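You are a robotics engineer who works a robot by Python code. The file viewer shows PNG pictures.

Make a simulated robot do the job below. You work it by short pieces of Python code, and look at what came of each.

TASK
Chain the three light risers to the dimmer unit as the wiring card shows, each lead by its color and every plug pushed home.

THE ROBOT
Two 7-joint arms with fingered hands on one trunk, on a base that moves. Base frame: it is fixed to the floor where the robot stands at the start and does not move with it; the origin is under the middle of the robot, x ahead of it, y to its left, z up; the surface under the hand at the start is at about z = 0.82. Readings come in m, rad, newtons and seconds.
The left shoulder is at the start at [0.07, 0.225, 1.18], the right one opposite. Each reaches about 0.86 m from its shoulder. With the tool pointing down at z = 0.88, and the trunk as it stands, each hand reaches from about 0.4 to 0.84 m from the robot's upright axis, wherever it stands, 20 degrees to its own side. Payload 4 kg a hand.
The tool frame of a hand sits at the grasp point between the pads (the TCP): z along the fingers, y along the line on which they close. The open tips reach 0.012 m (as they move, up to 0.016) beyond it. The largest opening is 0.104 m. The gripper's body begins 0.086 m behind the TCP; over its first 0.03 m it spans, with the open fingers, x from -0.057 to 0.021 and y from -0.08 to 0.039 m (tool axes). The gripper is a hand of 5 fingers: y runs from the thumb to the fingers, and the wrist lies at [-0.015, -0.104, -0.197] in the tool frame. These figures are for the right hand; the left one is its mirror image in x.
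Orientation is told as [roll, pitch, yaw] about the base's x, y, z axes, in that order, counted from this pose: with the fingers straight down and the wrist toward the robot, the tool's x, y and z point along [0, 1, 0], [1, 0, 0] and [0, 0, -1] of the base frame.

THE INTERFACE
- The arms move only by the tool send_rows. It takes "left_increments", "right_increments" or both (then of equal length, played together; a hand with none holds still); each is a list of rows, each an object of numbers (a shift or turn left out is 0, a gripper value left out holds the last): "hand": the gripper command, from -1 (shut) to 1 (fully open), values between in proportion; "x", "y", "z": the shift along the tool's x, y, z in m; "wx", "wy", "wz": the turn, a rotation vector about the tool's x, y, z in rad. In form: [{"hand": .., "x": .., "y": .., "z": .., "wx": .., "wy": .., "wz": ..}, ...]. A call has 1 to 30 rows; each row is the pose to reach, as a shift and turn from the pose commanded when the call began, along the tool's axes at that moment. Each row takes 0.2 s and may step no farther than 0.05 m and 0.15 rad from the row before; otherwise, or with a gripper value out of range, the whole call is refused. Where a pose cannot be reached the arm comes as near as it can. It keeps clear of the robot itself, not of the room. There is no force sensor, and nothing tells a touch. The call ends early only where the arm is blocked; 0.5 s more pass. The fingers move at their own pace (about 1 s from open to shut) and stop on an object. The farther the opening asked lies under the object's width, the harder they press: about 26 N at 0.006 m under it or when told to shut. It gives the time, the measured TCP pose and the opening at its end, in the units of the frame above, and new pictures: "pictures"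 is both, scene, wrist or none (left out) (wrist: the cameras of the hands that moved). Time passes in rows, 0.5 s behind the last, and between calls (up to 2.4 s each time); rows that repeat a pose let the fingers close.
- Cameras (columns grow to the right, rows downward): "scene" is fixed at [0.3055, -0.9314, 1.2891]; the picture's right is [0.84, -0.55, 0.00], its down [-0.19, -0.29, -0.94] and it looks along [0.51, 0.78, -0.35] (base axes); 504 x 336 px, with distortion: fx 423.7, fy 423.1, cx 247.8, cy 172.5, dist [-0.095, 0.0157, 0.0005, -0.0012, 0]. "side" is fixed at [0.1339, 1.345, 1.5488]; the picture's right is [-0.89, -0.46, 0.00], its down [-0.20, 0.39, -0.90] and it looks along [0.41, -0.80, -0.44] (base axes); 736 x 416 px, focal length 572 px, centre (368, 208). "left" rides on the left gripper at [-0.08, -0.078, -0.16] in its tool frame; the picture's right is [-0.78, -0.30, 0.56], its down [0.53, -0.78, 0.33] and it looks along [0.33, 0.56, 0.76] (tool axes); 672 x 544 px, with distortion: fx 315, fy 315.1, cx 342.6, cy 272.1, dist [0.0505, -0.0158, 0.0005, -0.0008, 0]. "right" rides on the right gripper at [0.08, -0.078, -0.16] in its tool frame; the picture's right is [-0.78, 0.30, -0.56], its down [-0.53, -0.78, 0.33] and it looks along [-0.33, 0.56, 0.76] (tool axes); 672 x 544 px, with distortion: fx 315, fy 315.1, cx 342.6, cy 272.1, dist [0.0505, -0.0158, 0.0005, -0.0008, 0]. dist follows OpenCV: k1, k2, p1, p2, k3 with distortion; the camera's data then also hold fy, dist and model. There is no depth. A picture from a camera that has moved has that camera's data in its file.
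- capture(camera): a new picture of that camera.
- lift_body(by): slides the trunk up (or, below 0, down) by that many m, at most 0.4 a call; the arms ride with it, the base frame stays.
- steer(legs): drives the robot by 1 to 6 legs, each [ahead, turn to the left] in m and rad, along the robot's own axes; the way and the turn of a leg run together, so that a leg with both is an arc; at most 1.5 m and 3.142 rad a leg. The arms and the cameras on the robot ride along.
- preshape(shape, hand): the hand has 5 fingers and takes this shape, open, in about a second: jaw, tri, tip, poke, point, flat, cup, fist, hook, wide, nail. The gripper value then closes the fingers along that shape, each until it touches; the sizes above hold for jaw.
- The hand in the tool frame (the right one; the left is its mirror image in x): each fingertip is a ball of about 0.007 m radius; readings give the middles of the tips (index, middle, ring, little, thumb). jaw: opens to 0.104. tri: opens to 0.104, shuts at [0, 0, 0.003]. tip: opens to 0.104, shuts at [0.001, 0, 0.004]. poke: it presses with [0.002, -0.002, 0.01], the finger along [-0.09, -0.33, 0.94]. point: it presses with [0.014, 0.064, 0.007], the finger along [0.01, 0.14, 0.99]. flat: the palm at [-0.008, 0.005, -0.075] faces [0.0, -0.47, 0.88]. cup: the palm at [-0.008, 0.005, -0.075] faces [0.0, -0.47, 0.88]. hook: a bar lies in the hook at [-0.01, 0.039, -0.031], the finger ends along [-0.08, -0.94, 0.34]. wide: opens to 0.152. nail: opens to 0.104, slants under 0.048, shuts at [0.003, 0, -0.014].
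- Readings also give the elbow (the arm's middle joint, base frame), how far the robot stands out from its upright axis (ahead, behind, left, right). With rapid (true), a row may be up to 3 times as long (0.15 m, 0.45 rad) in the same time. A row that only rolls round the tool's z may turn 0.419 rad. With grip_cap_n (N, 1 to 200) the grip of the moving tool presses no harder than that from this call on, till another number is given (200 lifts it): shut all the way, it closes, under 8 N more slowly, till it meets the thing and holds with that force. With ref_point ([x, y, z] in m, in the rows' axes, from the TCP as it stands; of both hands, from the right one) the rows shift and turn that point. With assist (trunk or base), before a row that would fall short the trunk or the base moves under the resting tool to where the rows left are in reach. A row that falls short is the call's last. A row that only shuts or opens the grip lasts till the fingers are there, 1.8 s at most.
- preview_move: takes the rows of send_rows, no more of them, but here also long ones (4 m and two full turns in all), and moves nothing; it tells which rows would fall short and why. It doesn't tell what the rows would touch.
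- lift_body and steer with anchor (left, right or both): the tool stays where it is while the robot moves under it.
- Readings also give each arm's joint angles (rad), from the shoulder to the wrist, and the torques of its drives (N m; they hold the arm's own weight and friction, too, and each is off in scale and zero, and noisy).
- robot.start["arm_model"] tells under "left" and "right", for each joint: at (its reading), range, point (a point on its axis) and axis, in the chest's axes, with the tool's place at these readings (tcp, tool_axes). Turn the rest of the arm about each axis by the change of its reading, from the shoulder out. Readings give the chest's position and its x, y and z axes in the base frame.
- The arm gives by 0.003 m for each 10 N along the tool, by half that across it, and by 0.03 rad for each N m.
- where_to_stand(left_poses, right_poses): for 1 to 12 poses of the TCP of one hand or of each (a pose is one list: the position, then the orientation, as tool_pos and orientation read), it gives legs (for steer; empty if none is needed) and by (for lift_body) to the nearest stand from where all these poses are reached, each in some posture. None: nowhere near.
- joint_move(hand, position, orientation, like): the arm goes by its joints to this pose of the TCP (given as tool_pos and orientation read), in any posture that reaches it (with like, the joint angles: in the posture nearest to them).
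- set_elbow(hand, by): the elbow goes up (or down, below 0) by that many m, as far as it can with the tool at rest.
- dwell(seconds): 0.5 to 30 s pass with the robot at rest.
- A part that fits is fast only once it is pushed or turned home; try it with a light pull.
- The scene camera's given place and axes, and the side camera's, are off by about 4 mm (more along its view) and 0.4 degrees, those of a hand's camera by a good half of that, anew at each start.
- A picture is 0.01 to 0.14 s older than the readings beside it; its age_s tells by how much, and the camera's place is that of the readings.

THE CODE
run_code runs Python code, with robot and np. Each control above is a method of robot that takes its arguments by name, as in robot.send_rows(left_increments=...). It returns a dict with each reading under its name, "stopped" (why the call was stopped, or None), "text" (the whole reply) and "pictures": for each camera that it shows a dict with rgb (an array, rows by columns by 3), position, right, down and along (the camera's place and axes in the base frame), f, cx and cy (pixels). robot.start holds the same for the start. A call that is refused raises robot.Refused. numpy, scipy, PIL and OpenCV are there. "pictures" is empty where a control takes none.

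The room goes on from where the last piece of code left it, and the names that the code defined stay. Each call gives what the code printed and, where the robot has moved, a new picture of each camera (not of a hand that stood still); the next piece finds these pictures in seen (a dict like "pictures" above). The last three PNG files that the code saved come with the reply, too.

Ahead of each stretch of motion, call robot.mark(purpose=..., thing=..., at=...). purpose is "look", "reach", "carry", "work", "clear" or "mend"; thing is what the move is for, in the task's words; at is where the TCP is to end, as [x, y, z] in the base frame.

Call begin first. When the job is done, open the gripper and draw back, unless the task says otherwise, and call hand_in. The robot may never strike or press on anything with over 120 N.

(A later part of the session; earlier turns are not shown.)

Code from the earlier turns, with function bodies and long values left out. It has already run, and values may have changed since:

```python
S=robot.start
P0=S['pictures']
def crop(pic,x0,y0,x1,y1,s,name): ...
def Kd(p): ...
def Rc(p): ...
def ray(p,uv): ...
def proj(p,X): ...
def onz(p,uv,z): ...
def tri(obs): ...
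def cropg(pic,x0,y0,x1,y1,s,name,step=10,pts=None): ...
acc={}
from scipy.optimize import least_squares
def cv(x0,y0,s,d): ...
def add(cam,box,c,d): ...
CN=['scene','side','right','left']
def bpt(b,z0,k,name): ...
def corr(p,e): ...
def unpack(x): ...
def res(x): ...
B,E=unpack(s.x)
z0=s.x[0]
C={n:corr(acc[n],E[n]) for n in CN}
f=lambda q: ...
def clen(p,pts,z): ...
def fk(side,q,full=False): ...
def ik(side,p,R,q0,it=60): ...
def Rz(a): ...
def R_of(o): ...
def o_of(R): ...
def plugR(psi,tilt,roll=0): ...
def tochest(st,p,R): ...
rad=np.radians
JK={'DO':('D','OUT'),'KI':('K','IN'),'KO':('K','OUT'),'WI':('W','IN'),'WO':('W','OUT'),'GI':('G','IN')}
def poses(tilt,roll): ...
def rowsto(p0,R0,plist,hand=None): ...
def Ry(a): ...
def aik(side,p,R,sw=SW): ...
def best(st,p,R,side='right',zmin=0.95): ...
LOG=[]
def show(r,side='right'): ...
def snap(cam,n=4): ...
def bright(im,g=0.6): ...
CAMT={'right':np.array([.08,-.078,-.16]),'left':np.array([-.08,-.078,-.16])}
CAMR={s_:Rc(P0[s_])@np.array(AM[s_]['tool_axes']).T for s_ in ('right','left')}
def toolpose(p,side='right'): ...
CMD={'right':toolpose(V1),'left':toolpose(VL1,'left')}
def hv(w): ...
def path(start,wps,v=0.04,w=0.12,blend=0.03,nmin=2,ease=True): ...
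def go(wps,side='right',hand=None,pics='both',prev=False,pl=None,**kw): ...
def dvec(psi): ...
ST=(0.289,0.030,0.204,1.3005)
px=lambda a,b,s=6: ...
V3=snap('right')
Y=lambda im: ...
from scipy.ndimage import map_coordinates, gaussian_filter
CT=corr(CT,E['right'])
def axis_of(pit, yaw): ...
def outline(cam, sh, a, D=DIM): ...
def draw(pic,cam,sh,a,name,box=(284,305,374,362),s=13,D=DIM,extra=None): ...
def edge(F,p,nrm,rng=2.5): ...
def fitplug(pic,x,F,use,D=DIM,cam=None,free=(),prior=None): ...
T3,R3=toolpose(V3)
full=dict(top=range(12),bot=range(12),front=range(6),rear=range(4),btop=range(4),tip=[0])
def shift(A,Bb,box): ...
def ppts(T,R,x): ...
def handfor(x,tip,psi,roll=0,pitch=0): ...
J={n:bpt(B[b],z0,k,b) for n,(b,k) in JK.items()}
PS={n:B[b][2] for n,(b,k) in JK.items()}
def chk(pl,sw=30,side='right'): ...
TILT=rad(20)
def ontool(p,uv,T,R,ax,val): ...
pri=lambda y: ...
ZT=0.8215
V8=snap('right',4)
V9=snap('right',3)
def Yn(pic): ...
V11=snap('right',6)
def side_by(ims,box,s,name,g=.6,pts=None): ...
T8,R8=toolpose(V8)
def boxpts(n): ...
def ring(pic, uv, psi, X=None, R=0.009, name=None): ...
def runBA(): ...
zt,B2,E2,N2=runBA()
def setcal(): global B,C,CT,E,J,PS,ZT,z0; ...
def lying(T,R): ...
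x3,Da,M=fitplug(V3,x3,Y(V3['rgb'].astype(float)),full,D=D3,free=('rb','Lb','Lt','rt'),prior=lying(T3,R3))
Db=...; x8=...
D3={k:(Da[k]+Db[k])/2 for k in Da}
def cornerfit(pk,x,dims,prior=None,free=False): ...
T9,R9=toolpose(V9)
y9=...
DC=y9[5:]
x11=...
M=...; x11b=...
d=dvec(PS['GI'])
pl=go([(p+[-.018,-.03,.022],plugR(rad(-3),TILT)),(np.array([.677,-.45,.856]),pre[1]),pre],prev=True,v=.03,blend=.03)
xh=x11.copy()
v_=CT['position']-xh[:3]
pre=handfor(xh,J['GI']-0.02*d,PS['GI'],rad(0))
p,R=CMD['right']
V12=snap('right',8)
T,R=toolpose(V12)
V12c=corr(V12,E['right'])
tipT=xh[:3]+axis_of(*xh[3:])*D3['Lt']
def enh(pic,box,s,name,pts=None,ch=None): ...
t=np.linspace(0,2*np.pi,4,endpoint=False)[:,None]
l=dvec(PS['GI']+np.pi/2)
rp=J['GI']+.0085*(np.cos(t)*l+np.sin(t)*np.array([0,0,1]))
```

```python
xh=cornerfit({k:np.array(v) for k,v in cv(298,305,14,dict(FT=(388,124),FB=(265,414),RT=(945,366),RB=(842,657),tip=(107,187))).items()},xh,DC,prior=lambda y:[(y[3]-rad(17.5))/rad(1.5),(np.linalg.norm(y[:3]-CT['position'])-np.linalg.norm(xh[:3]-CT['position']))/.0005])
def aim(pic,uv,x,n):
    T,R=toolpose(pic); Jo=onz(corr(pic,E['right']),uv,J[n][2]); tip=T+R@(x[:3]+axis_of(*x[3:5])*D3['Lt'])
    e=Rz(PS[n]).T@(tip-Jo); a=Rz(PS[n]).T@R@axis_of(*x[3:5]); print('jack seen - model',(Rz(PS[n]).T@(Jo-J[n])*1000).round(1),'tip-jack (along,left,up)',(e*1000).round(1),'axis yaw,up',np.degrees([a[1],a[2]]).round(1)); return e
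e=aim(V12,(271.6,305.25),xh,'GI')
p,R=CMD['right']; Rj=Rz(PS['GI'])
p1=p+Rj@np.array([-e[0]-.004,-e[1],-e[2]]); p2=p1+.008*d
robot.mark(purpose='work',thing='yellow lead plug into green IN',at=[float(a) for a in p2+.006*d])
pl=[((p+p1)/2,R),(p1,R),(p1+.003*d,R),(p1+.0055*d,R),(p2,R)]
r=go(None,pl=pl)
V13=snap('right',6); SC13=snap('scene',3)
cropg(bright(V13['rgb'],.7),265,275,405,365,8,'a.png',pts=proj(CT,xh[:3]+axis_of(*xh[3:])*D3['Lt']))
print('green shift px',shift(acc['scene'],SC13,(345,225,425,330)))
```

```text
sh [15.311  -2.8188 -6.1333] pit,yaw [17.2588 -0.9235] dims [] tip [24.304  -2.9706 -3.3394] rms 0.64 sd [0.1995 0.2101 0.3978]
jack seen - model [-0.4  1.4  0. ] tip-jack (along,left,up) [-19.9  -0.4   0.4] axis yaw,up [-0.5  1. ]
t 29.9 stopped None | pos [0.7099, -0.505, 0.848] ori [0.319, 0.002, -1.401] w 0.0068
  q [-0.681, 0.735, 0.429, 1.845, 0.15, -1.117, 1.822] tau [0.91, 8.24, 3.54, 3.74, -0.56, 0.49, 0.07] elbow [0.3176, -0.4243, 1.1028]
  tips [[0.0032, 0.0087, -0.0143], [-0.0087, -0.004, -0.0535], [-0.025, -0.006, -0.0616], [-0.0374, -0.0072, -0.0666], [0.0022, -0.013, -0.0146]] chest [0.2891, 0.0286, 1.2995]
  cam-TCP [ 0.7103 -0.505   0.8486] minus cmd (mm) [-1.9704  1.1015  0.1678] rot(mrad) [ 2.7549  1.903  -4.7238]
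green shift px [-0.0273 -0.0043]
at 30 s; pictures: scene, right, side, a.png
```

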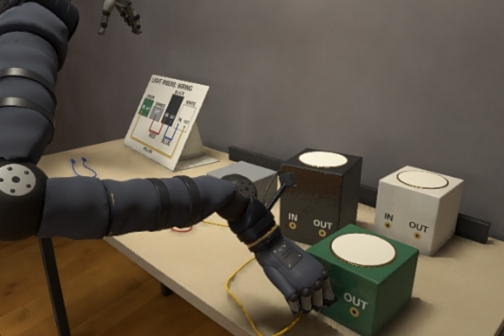

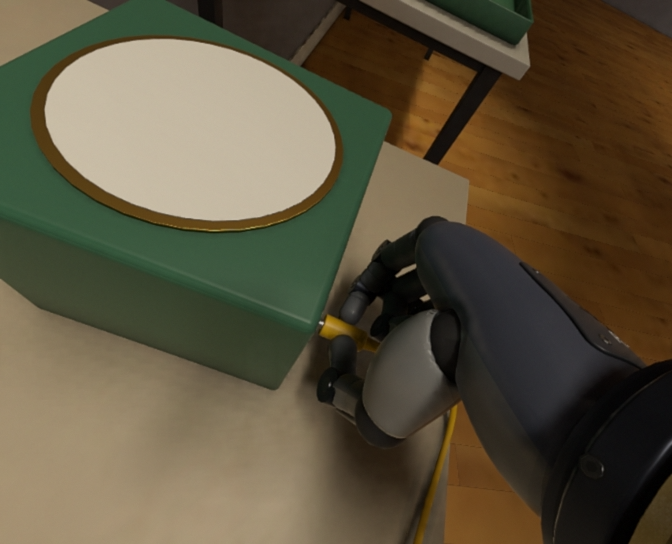

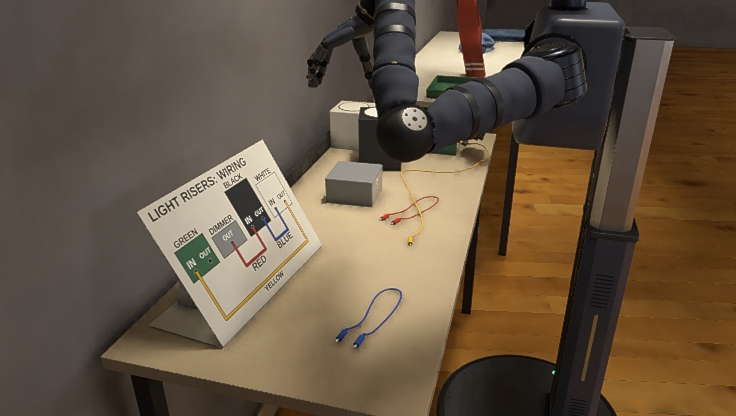

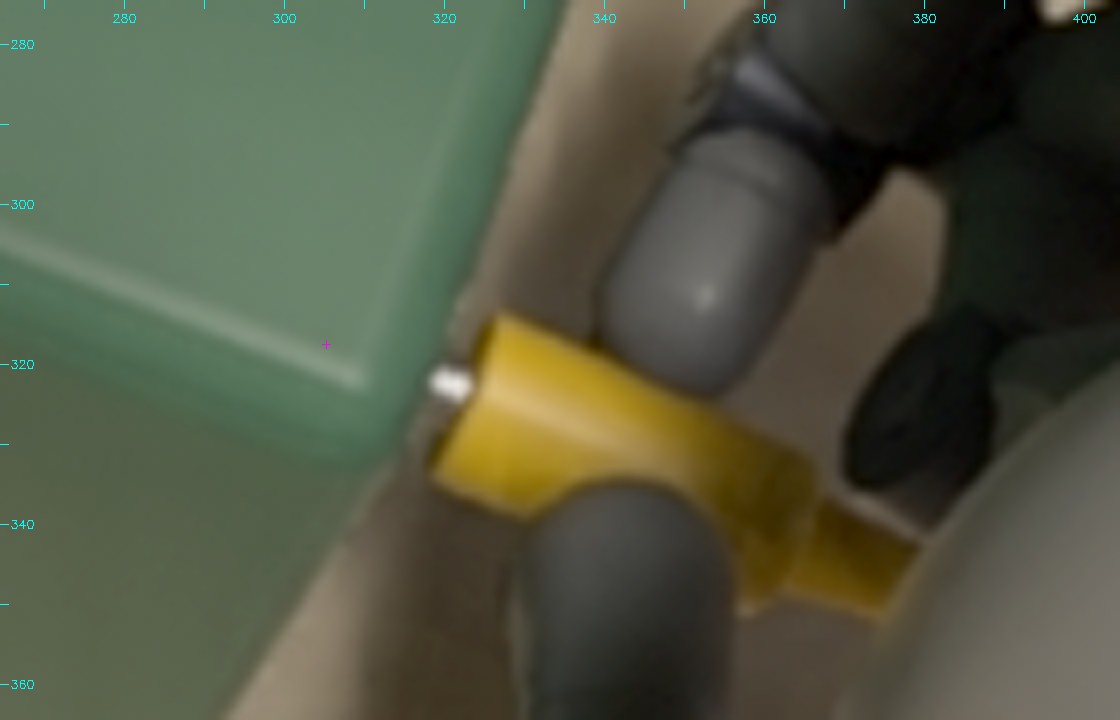

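```python
p,R=CMD['right']
r=go(None,pl=[(p,R),(p+.001*d,R),(p+.003*d,R),(p+.005*d,R)],hand=-1,grip_cap_n=12)
V14=snap('right',6); SC14=snap('scene',3)
cropg(bright(V14['rgb'],.7),265,275,405,365,8,'a.png',pts=proj(CT,xh[:3]+axis_of(*xh[3:])*D3['Lt']))
print('green shift px',shift(acc['scene'],SC14,(345,225,425,330)))
```

```text
t 30.9 stopped None | pos [0.7137, -0.5056, 0.8485] ori [0.318, 0.002, -1.399] w 0.0053
  q [-0.665, 0.738, 0.419, 1.838, 0.148, -1.126, 1.822] tau [2.29, 8.51, 4.61, 4.54, -0.51, 1.05, 0.11] elbow [0.318, -0.4275, 1.1001]
  tips [[0.0024, 0.0086, -0.0125], [-0.0078, -0.0021, -0.057], [-0.0251, -0.0053, -0.0648], [-0.0373, -0.0057, -0.0696], [0.0019, -0.012, -0.0142]] chest [0.2885, 0.0289, 1.2996]
  cam-TCP [ 0.7142 -0.5065  0.8478] minus cmd (mm) [-2.9418 -1.3188 -0.6191] rot(mrad) [ 2.9994  4.5199 -6.0222]
green shift px [-0.0235 -0.02  ]
at 31 s; pictures: scene, right, side, a.png
```

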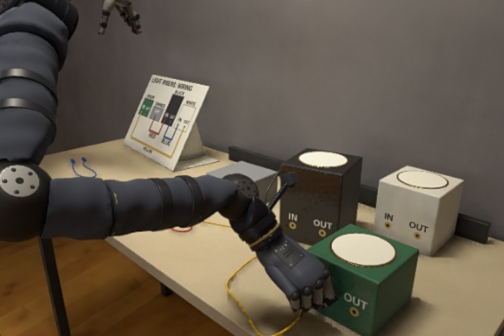

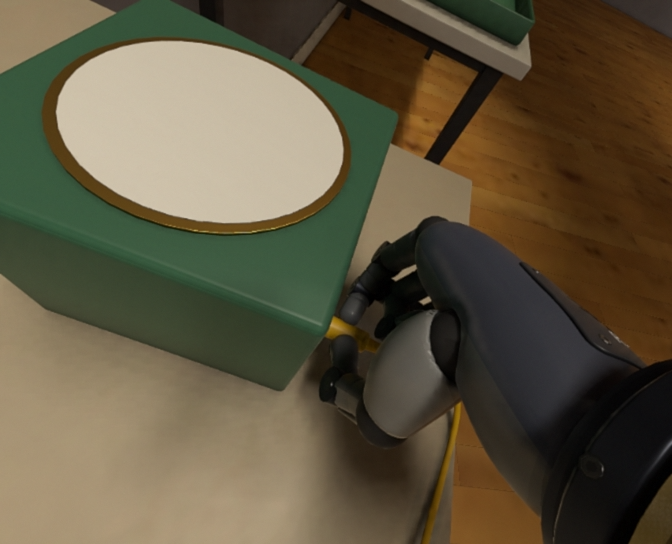

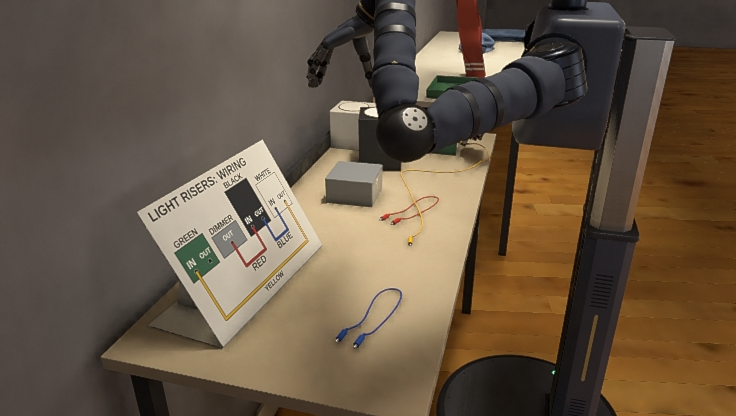

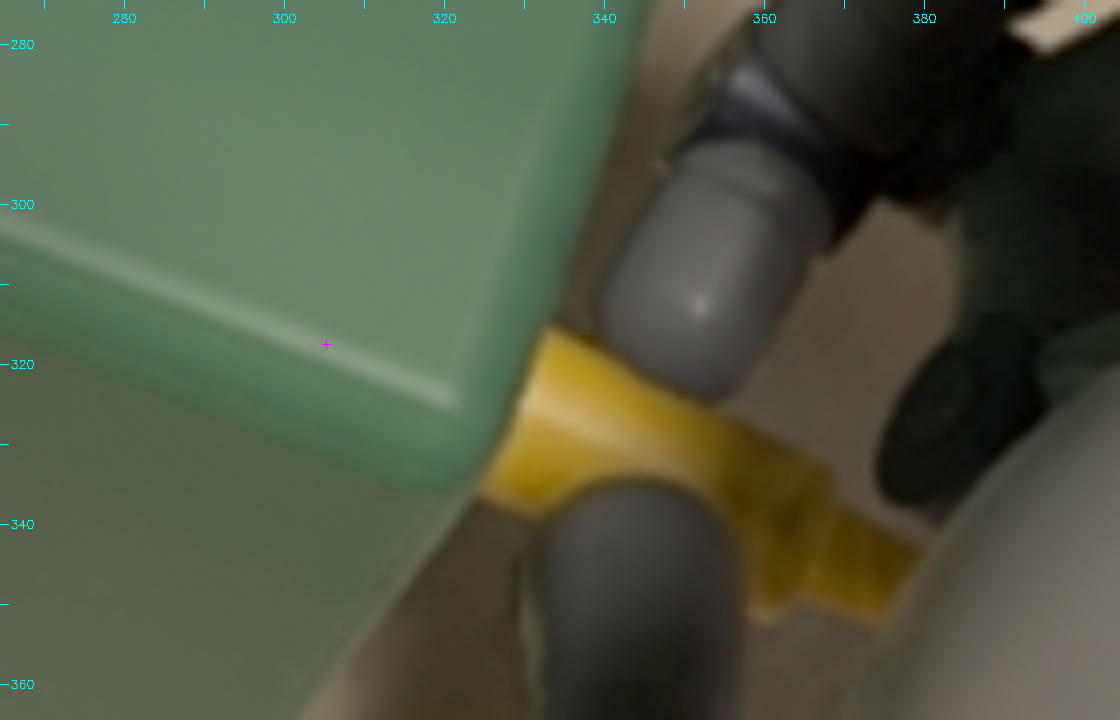

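```python
def face_along(pic,n,lat=(-.004,-.06),rho=.003,show_=False):
    # along-coordinate of the box's front face, from its top front edge seen as a silhouette (camera over the box)
    b=JK[n][0]; pc=corr(pic,E['right']); d=dvec(PS[n]); l=dvec(PS[n]+np.pi/2); ztop=ZT+B[b][5]-rho; im=pic['rgb'].astype(float); out=[]
    for s in np.linspace(*lat,14):
        X=J[n]+l*s; X[2]=ztop; u=proj(pc,X); nn=proj(pc,X-d*.001)-u; nn/=np.linalg.norm(nn)
        t=np.linspace(-7,7,71); pr=np.array([map_coordinates(im[...,c],[u[1]+t*nn[1],u[0]+t*nn[0]],order=1) for c in range(3)])
        F=(pr[0]-pr[1])/(pr.sum(0)+20) if b=='G' else pr.sum(0)
        g=np.abs(np.gradient(gaussian_filter(F,3))); i=np.argmax(g); q=u+nn*t[i]; out.append((onz(pc,q,ztop)-J[n])@d)
    if show_: print(np.round(np.array(out)*1000,1))
    return np.median(out)
def depth(pic,n,rear,**k):
    pc=corr(pic,E['right']); a=np.mean([(onz(pc,q,J[n][2])-J[n])@dvec(PS[n]) for q in rear]); f=face_along(pic,n,**k)
    print('face at %.1f mm, rear at %.1f mm, gap of the shoulder %.1f mm'%(f*1000,a*1000,(f-a-DC[1])*1000))
cp=lambda x0,y0,s,*L:[(x0+a/s-.5,y0+b/s-.5) for a,b in L]
depth(V13,'GI',cp(265,275,8,(817,455),(753,618)),show_=True)
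depth(V14,'GI',cp(265,275,8,(833,462),(770,625)),show_=True)
p,R=CMD['right']
r=go(None,pl=[(p+k*d,R) for k in (.002,.004,.006,.0075)])
V15=snap('right',6); SC15=snap('scene',3)
cropg(bright(V15['rgb'],.6),310,290,400,365,12,'a.png')
print('green shift px',shift(acc['scene'],SC15,(345,225,425,330)))
```

```text
[0.4 0.5 0.6 0.6 0.6 0.6 0.6 0.6 0.6 0.7 0.7 0.7 0.7 0.7]
face at 0.6 mm, rear at -33.4 mm, gap of the shoulder 8.5 mm
[0.6 0.7 0.8 0.8 0.8 0.9 0.9 0.8 0.8 0.8 0.9 0.9 0.9 0.9]
face at 0.8 mm, rear at -30.7 mm, gap of the shoulder 6.1 mm
t 32.2 stopped None | pos [0.719, -0.5052, 0.8474] ori [0.317, 0.002, -1.4] w 0.0052
  q [-0.644, 0.744, 0.408, 1.826, 0.148, -1.133, 1.819] tau [3.82, 9.35, 4.26, 5.26, -0.61, 1.87, 0.31] elbow [0.3222, -0.4245, 1.0987]
  tips [[0.0024, 0.0086, -0.0125], [-0.0078, -0.0021, -0.057], [-0.0251, -0.0053, -0.0648], [-0.0373, -0.0057, -0.0696], [0.0004, -0.0121, -0.0163]] chest [0.2869, 0.0289, 1.3005]
  cam-TCP [ 0.7173 -0.5054  0.8473] minus cmd (mm) [-7.2717 -1.734  -1.0419] rot(mrad) [ 0.8563  4.7806 -8.8438]
green shift px [-0.0305 -0.0068]
at 32 s; pictures: scene, right, side, a.png
```

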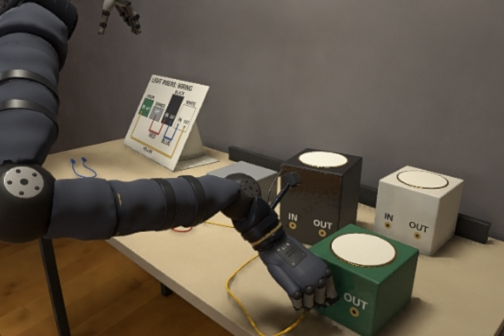

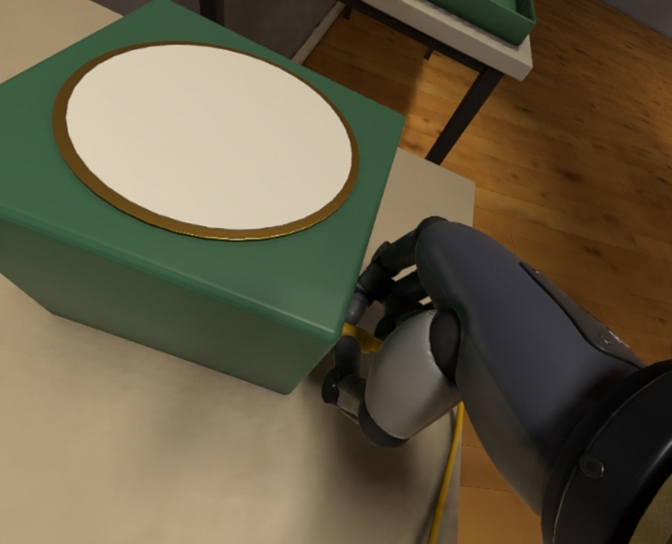

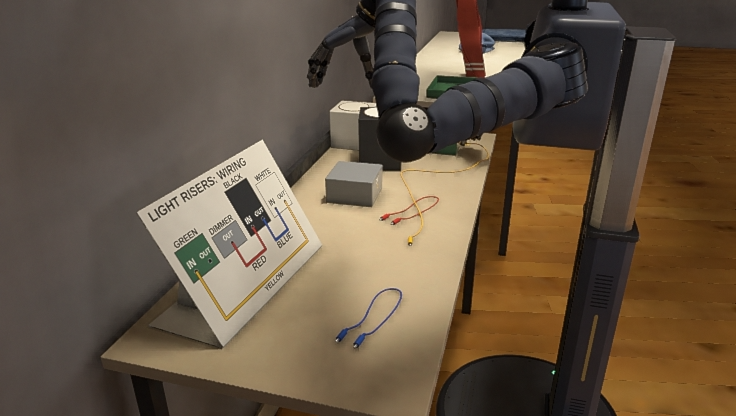

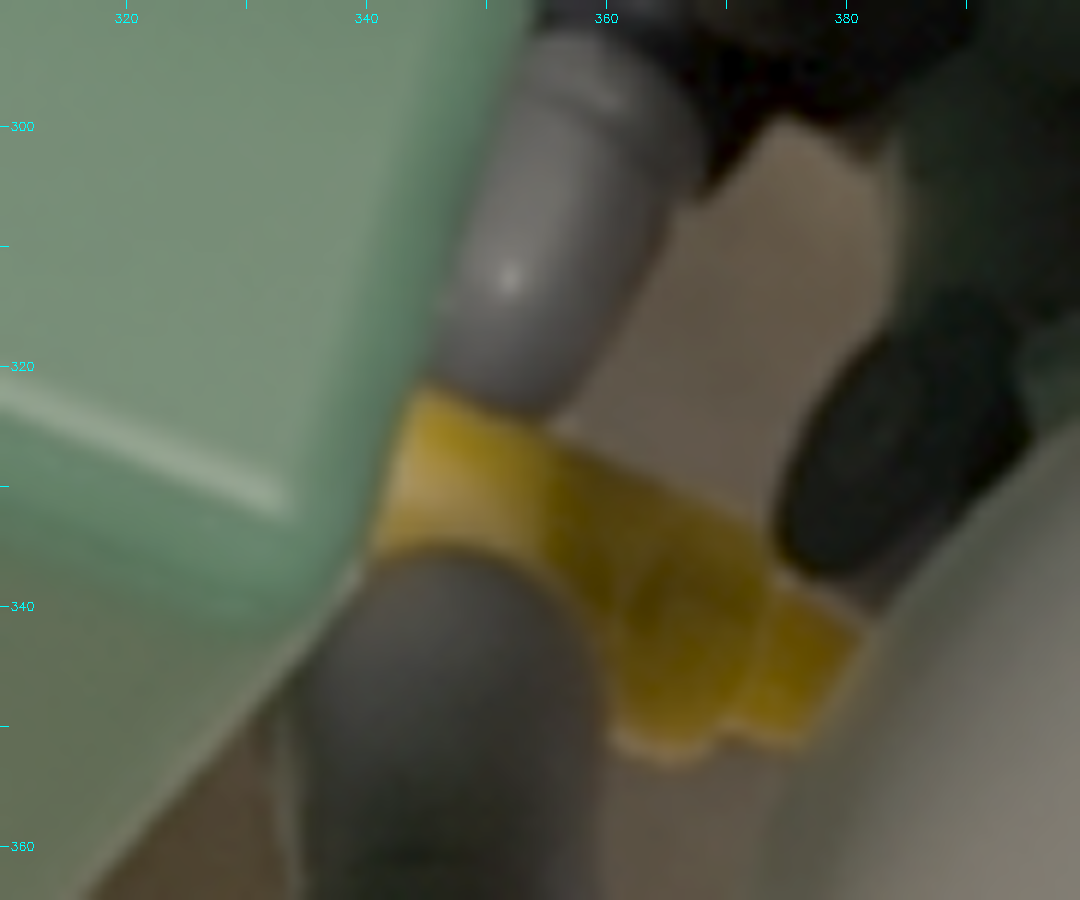

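```python
depth(V15,'GI',cp(310,290,12,(775,530),(680,765)),show_=True)
def gravJ(q):
    T,R,pts,axs=fk('right',q,True); cols=[]
    for k,X in [(3,(pts[1]+pts[3])/2),(4,(pts[3]+pts[5])/2),(7,pts[5]),(7,T),(7,T+R@[.05,0,0]),(7,T+R@[0,.05,0])]:
        c=np.cross(axs,X-pts)[:,2]*9.81; c[k:]=0; cols.append(c)
    return np.array(cols).T
free=[(np.array(S['right_joint angles']),np.array(S['right_joint torques']))]+[(np.array(l[2]['right_joint angles']),np.array(l[2]['right_joint torques'])) for i,l in enumerate(LOG) if i in(0,3,4,5,8,9)]
def fitgrav():
    global GM
    A=np.vstack([np.c_[gravJ(q),np.eye(7)] for q,t in free]); b=np.concatenate([t for q,t in free]); w=np.tile([1,1,1,1,4,4,6],len(free))
    GM=np.linalg.lstsq(np.vstack([A*w[:,None],np.eye(13)*.1]),np.r_[b*w,np.zeros(13)],rcond=None)[0]; print(GM,'res',(A@GM-b).reshape(-1,7).std(0))
fitgrav()
def force(r,pt=np.array([.02,-.003,-.004]),psi=0):
    q=np.array(r['right_joint angles']); dt=np.array(r['right_joint torques'])-np.c_[gravJ(q),np.eye(7)]@GM
    T,R,pts,axs=fk('right',q,True); Jt=np.cross(axs,T+R@pt-pts); w=1/np.array([.7,.7,.5,.5,.15,.15,.08])
    F=np.linalg.lstsq(Jt*w[:,None],dt*w,rcond=None)[0]; return (Rz(psi).T@Rz(ST[2])@F).round(1),(dt-Jt@F).round(2)
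for i,l in enumerate(LOG): print(i,l[2]['time_s'],force(l[2],psi=PS['GI']))
cropg(bright(snap('side',6)['rgb'],.7),435,120,500,170,16,'a.png')
cropg(bright(SC15['rgb'],.6),270,260,360,336,12,'b.png')
```

```text
[-0.6 -0.5 -0.5 -0.5 -0.4 -0.4 -0.4 -0.4 -0.5 -0.5 -0.5 -0.6 -0.5 -0.5]
face at -0.5 mm, rear at -30.8 mm, gap of the shoulder 4.9 mm
[ 2.4469  2.4596  0.0193 -0.1963 -0.0633  0.569   0.3379 -0.8948 -0.6016  0.1828  0.051   0.0539  0.0143] res [0.2395 0.2817 0.1845 0.1654 0.0331 0.0536 0.0277]
0 8.6 (array([ 0.2,  0.3, -0.5]), array([-0.22, -0.21,  0.05,  0.02, -0.02, -0.02,  0.  ]))
1 10.0 (array([ 0.1,  0.8, -2.9]), array([ 0.48,  0.37,  0.29, -0.15,  0.09,  0.13, -0.12]))
2 10.9 (array([ 0.1,  1.4, -4.7]), array([-0.38, -0.08,  0.33, -0.04,  0.06, -0.02,  0.04]))
3 12.5 (array([-0.3, -0.4,  0.4]), array([-0.18, -0.06,  0.21, -0.02,  0.03,  0.  , -0.  ]))
4 17.2 (array([-0.6,  0.5,  0.6]), array([-0.  , -0.27, -0.18,  0.06, -0.03,  0.  ,  0.04]))
5 20.4 (array([ 0.6, -0.7, -0.6]), array([-0.28,  0.07,  0.17,  0.1 ,  0.02,  0.02, -0.01]))
6 22.0 (array([ 0.8, -1. , -2.2]), array([ 0.61, -0.01,  0.1 , -0.07,  0.03, -0.05, -0.01]))
7 22.9 (array([ 1.1, -1.2, -4.8]), array([ 0.12,  0.1 ,  0.02, -0.  , -0.  , -0.01, -0.02]))
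8 24.2 (array([ 0.1, -0.1, -0.3]), array([ 0.39,  0.6 ,  0.  , -0.  ,  0.03, -0.03, -0.05]))
9 28.5 (array([-0.5,  0.4,  0.8]), array([ 0.28, -0.18, -0.18,  0.08, -0.02, -0.04,  0.03]))
10 29.9 (array([ 2.2, -0.4, -0.4]), array([ 0.33,  0.63, -0.43,  0.07, -0.02, -0.07,  0.03]))
11 30.9 (array([ 4.3, -0.1,  0.6]), array([ 0.36,  0.04,  0.25, -0.1 ,  0.08, -0.03, -0.01]))
12 32.2 (array([ 9.5, -1.3, -1.4]), array([-0.07, -0.1 , -0.25,  0.1 , -0.01, -0.03,  0.08]))
at 32 s; pictures: a.png, b.png
```

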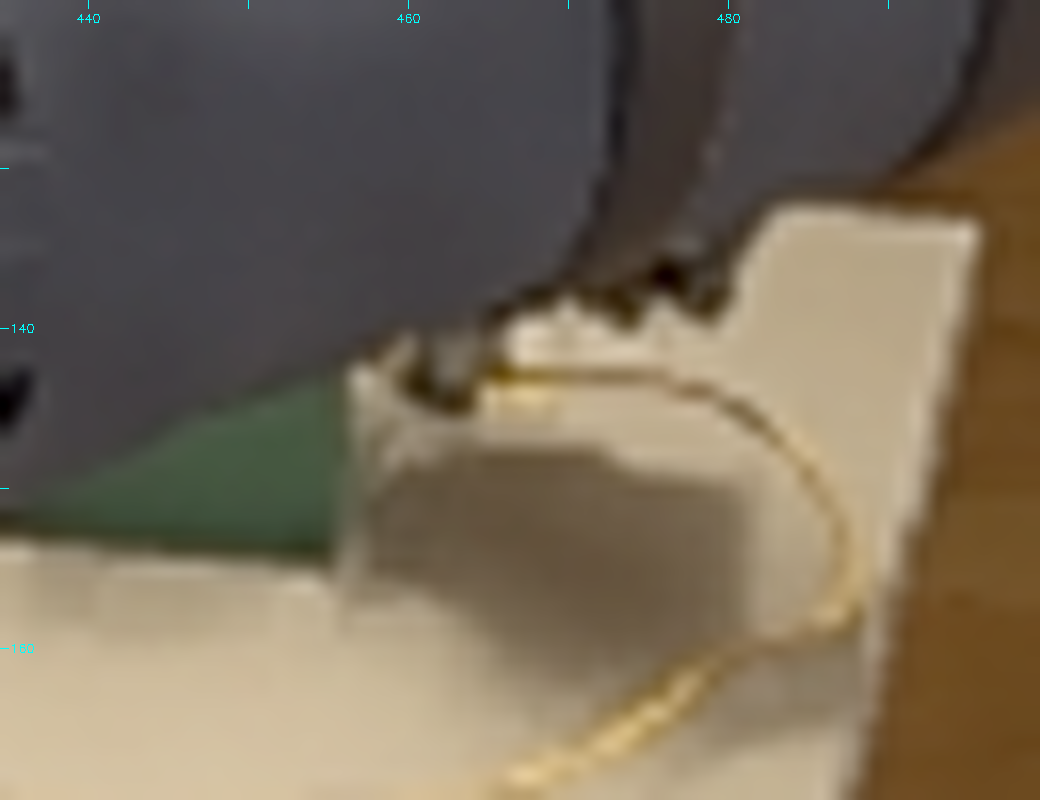

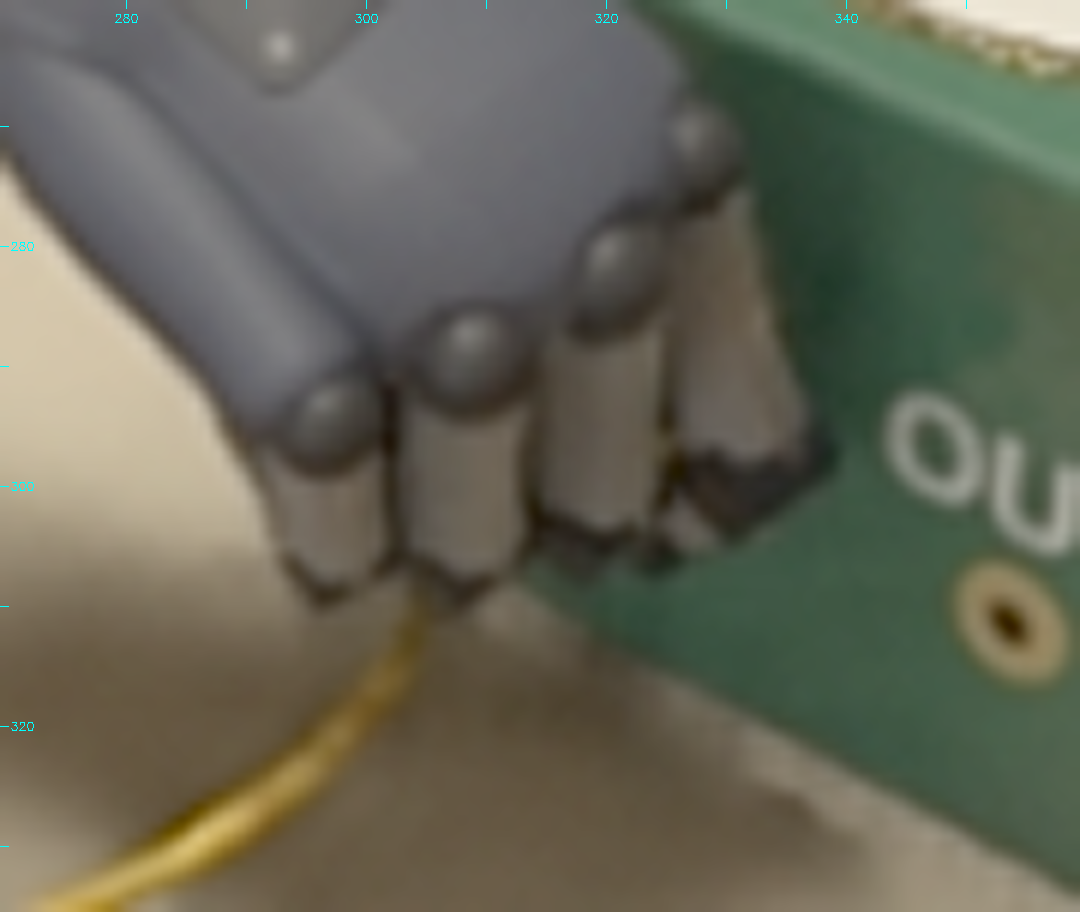

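```python
p,R=CMD['right']; l=dvec(PS['GI']+np.pi/2)
r=go(None,pl=[(p,R),(p,R),(p+.0015*d,R),(p+.003*d+[0,0,.0005],R),(p+.004*d+[0,0,.0007],R)],hand=-1,grip_cap_n=200)
print(force(r,psi=PS['GI']))
V16=snap('right',6); SC16=snap('scene',3)
cropg(bright(V16['rgb'],.6),310,290,400,365,12,'a.png')
print('green shift px',shift(acc['scene'],SC16,(345,225,425,330)), 'face',face_along(V16,'GI'))
```

```text
t 33.4 stopped None | pos [0.7203, -0.5037, 0.8479] ori [0.317, 0.002, -1.4] w 0.004
  q [-0.628, 0.745, 0.4, 1.819, 0.148, -1.138, 1.817] tau [4.18, 9.86, 4.58, 5.3, -0.53, 1.89, 0.3] elbow [0.329, -0.4277, 1.1005]
  tips [[0.004, 0.0079, -0.0134], [-0.0078, -0.0021, -0.057], [-0.0251, -0.0053, -0.0648], [-0.0373, -0.0057, -0.0696], [0.0002, -0.0118, -0.015]] chest [0.2871, 0.029, 1.3005]
  cam-TCP [ 0.7214 -0.5039  0.8471] minus cmd (mm) [-7.0592 -0.9932 -1.9783] rot(mrad) [ 1.2703  4.613  -5.0836]
(array([ 9.4, -1.1, -0.9]), array([ 0.05,  0.26,  0.  , -0.04,  0.08, -0.04,  0.06]))
green shift px [-0.029 -0.02 ] face 0.0008837342493048452
at 33 s; pictures: scene, right, side, a.png
```

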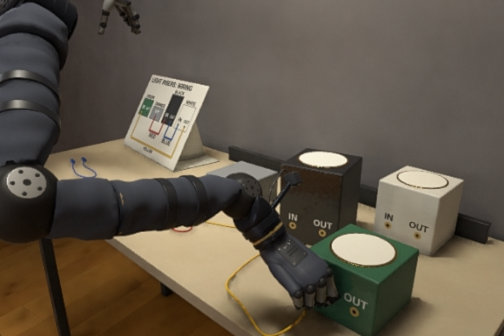

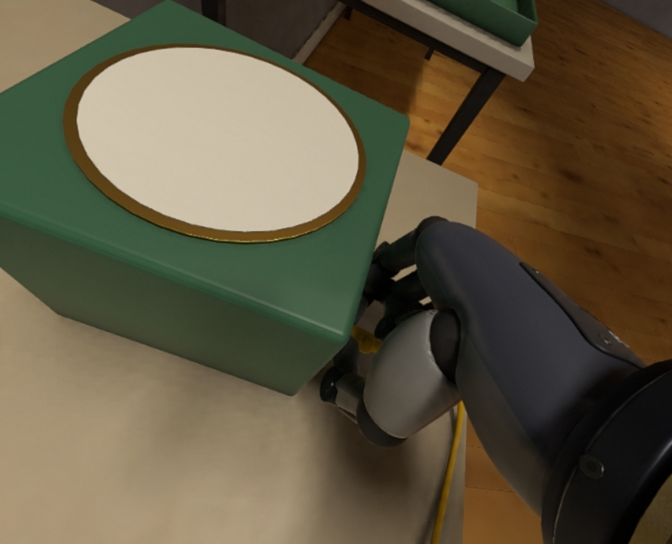

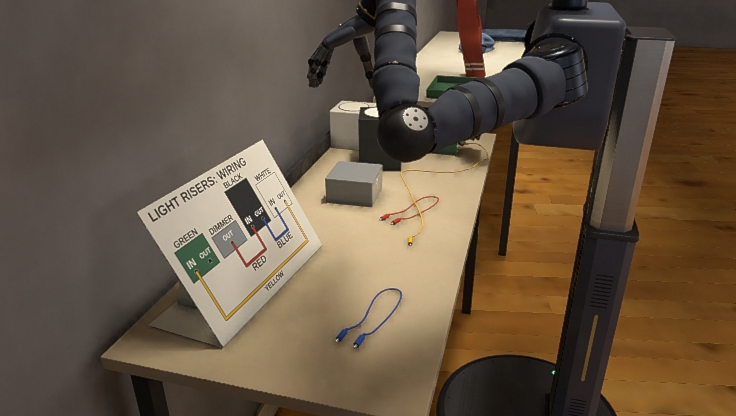

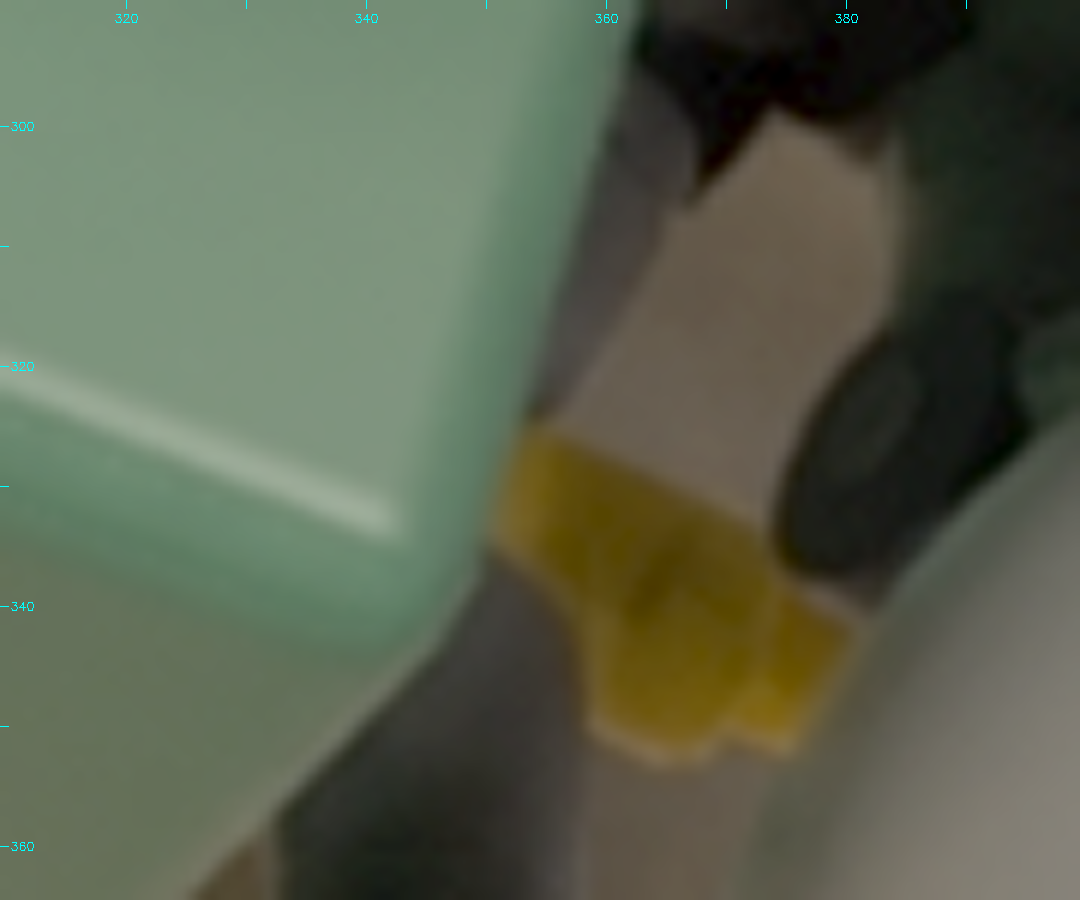

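```python
depth(V16,'GI',cp(310,290,12,(775,532),(682,768)))
p,R=CMD['right']
r=go(None,pl=[(p+k*d+[0,0,k*.15],R) for k in (.0015,.003,.0045,.0055)])
print(force(r,psi=PS['GI']))
V17=snap('right',6); SC17=snap('scene',3)
cropg(bright(V17['rgb'],.6),310,290,400,365,12,'a.png')
print('green shift px',shift(acc['scene'],SC17,(345,225,425,330)), 'face',face_along(V17,'GI'))
```

```text
face at 0.9 mm, rear at -26.5 mm, gap of the shoulder 1.9 mm
t 34.6 stopped None | pos [0.7242, -0.5032, 0.8485] ori [0.314, 0.002, -1.404] w 0.0036
  q [-0.613, 0.75, 0.391, 1.815, 0.15, -1.152, 1.813] tau [7.13, 11.22, 5.39, 6.47, -0.74, 3.05, 0.56] elbow [0.3331, -0.4273, 1.0969]
  tips [[0.004, 0.0079, -0.0134], [-0.0078, -0.0021, -0.057], [-0.0251, -0.0053, -0.0648], [-0.0373, -0.0057, -0.0696], [0.0001, -0.0125, -0.016]] chest [0.2856, 0.0282, 1.3003]
  cam-TCP [ 0.7252 -0.5023  0.8495] minus cmd (mm) [-8.6285 -0.4501 -0.386 ] rot(mrad) [ 0.4993  8.6907 -9.4503]
(array([16. , -2.8, -1.5]), array([ 0.11, -0.06, -0.06,  0.02,  0.08, -0.06,  0.12]))
green shift px [ 0.3421 -0.256 ] face 0.0020172304801708407
at 35 s; pictures: scene, side, a.png
```

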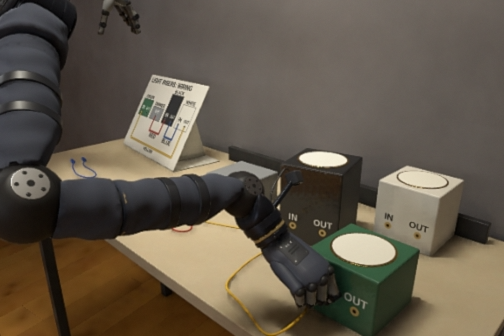

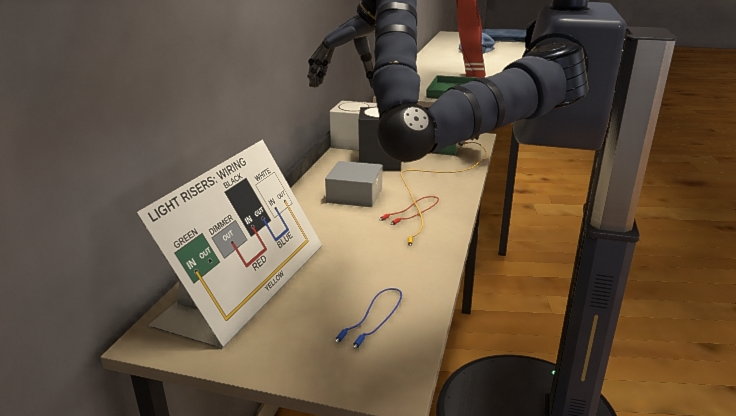

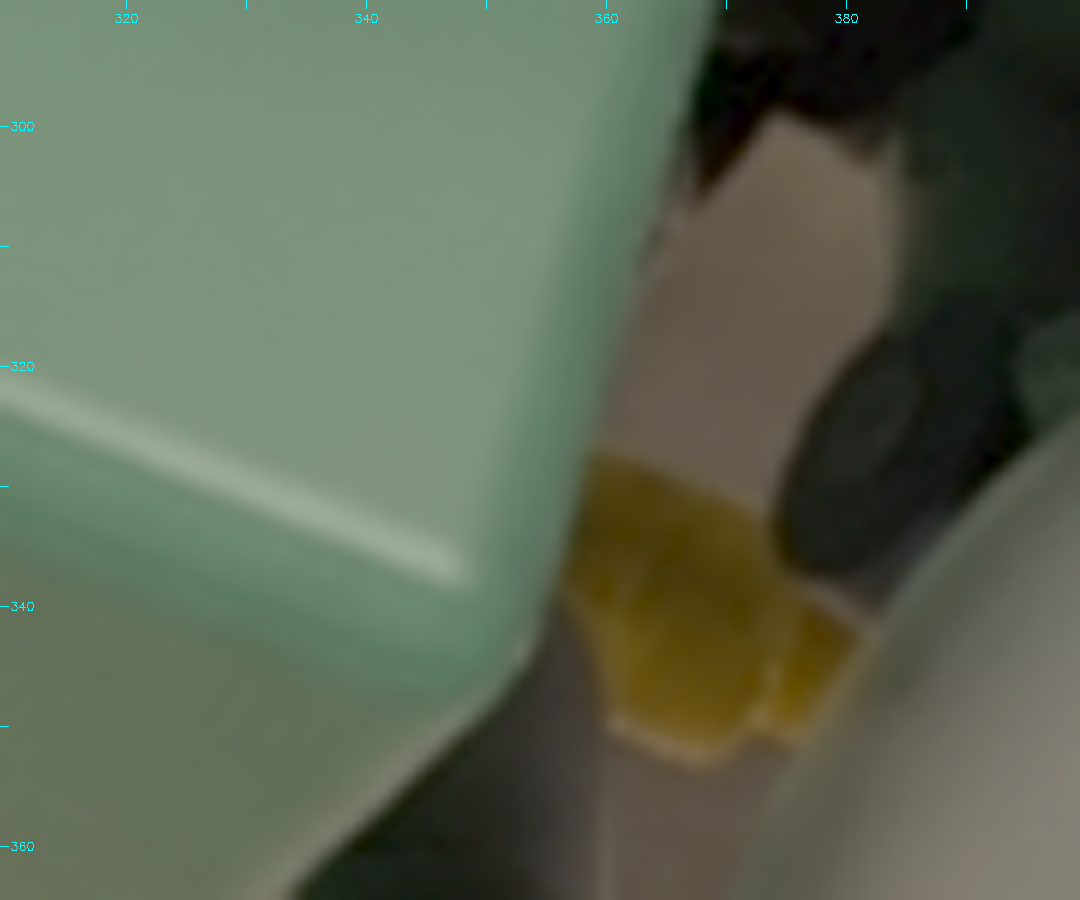

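```python
depth(V17,'GI',cp(310,290,12,(803,535),(712,768)))
p,R=CMD['right']
r=go(None,pl=[(p-k*d,R) for k in (.004,.008,.011,.0135)])
print(force(r,psi=PS['GI']))
V18=snap('right',6)
cropg(bright(V18['rgb'],.6),310,290,400,365,12,'a.png')
```

```text
face at 2.0 mm, rear at -24.5 mm, gap of the shoulder 1.0 mm
t 35.8 stopped None | pos [0.7212, -0.5037, 0.8493] ori [0.32, 0.002, -1.394] w 0.0031
  q [-0.641, 0.738, 0.414, 1.829, 0.15, -1.131, 1.81] tau [-0.5, 7.63, 4.3, 2.9, -0.79, -0.48, -0.11] elbow [0.3239, -0.4265, 1.0978]
  tips [[0.004, 0.0079, -0.0134], [-0.0078, -0.0021, -0.057], [-0.025, -0.0032, -0.0657], [-0.0373, -0.0057, -0.0696], [0.002, -0.0115, -0.0142]] chest [0.2899, 0.0294, 1.3001]
  cam-TCP [ 0.7232 -0.5027  0.849 ] minus cmd (mm) [ 2.6216  1.7043 -0.9613] rot(mrad) [ 1.7095  2.8659 -1.0517]
(array([-4.1,  0.1,  2.7]), array([ 0.55,  0.36, -0.11, -0.04, -0.03, -0.03, -0.07]))
at 36 s; pictures: scene, left, side, a.png
```

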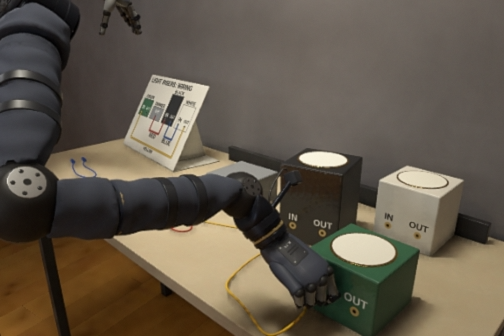

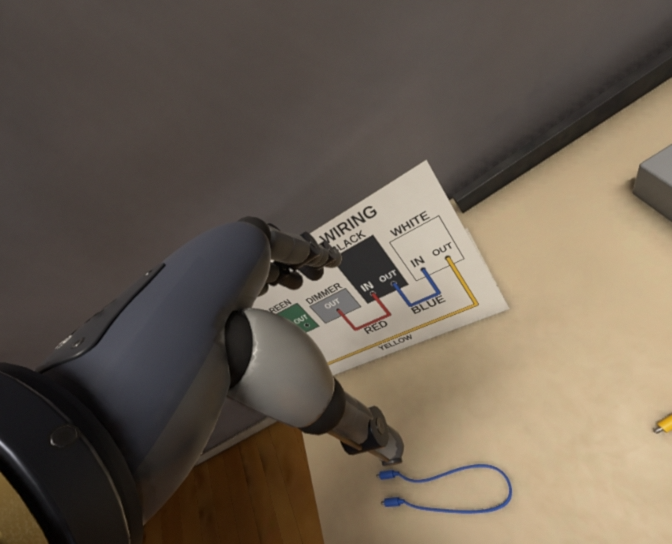

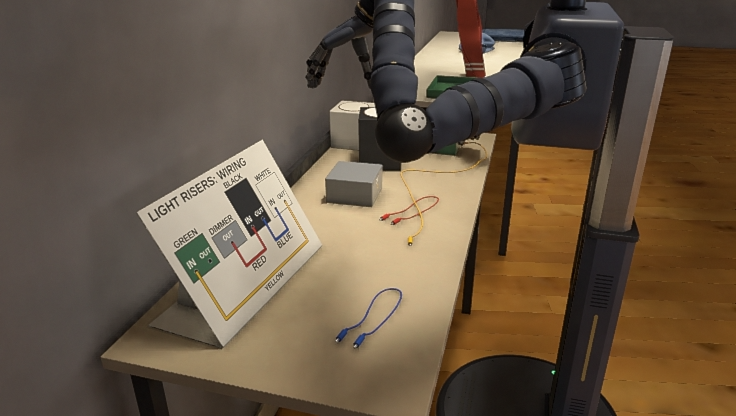

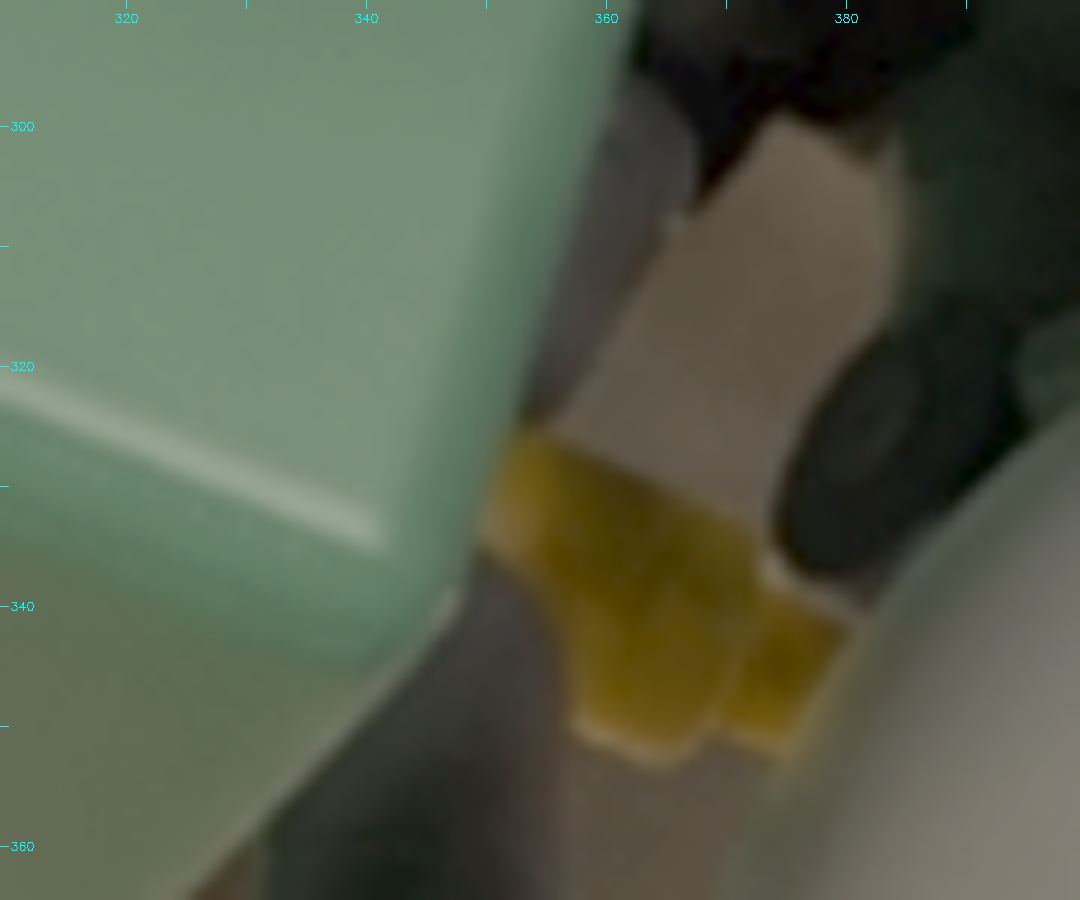

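```python
depth(V18,'GI',cp(310,290,12,(765,530),(672,770)))
p,R=CMD['right']; p=p+.0025*d+[0,0,-.001]
robot.mark(purpose='clear',thing='yellow lead plug in green IN',at=[float(a) for a in p-.045*d+[0,0,.035]])
r=go(None,pl=[(p,R),(p,R),(p,R),(p-.002*d+[0,0,.008],R),(p-.012*d+[0,0,.022],R),(p-.03*d+[0,0,.032],R),(p-.045*d+[0,0,.035],R)],hand=[None]+[hv(.026)]*6)
V19=snap('right',8); SC19=snap('scene',4)
u=proj(corr(V19,E['right']),J['GI']).astype(int)
cropg(bright(V19['rgb'],.7),u[0]-25,u[1]-35,u[0]+75,u[1]+45,12,'a.png')
cropg(bright(SC19['rgb'],.7),285,270,345,320,16,'b.png')
```

```text
face at 2.0 mm, rear at -24.5 mm, gap of the shoulder 1.0 mm
t 38.4 stopped None | pos [0.6776, -0.5111, 0.8837] ori [0.32, 0.001, -1.4] w 0.0261
  q [-0.845, 0.703, 0.586, 1.979, 0.211, -1.136, 1.787] tau [-1.16, 6.13, 3.69, 3.05, -0.57, 0.2, -0.02] elbow [0.2824, -0.4305, 1.125]
  tips [[0.0017, 0.0195, -0.0123], [-0.0075, -0.0037, -0.047], [-0.0252, -0.0065, -0.0548], [-0.0355, -0.0091, -0.0621], [0.0023, -0.0209, -0.0157]] chest [0.2891, 0.0291, 1.2997]
  cam-TCP [ 0.6788 -0.5116  0.8833] minus cmd (mm) [-0.118   1.186  -0.6327] rot(mrad) [ 2.2358  0.4589 -5.2469]
at 38 s; pictures: scene, right, side, a.png, b.png
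```

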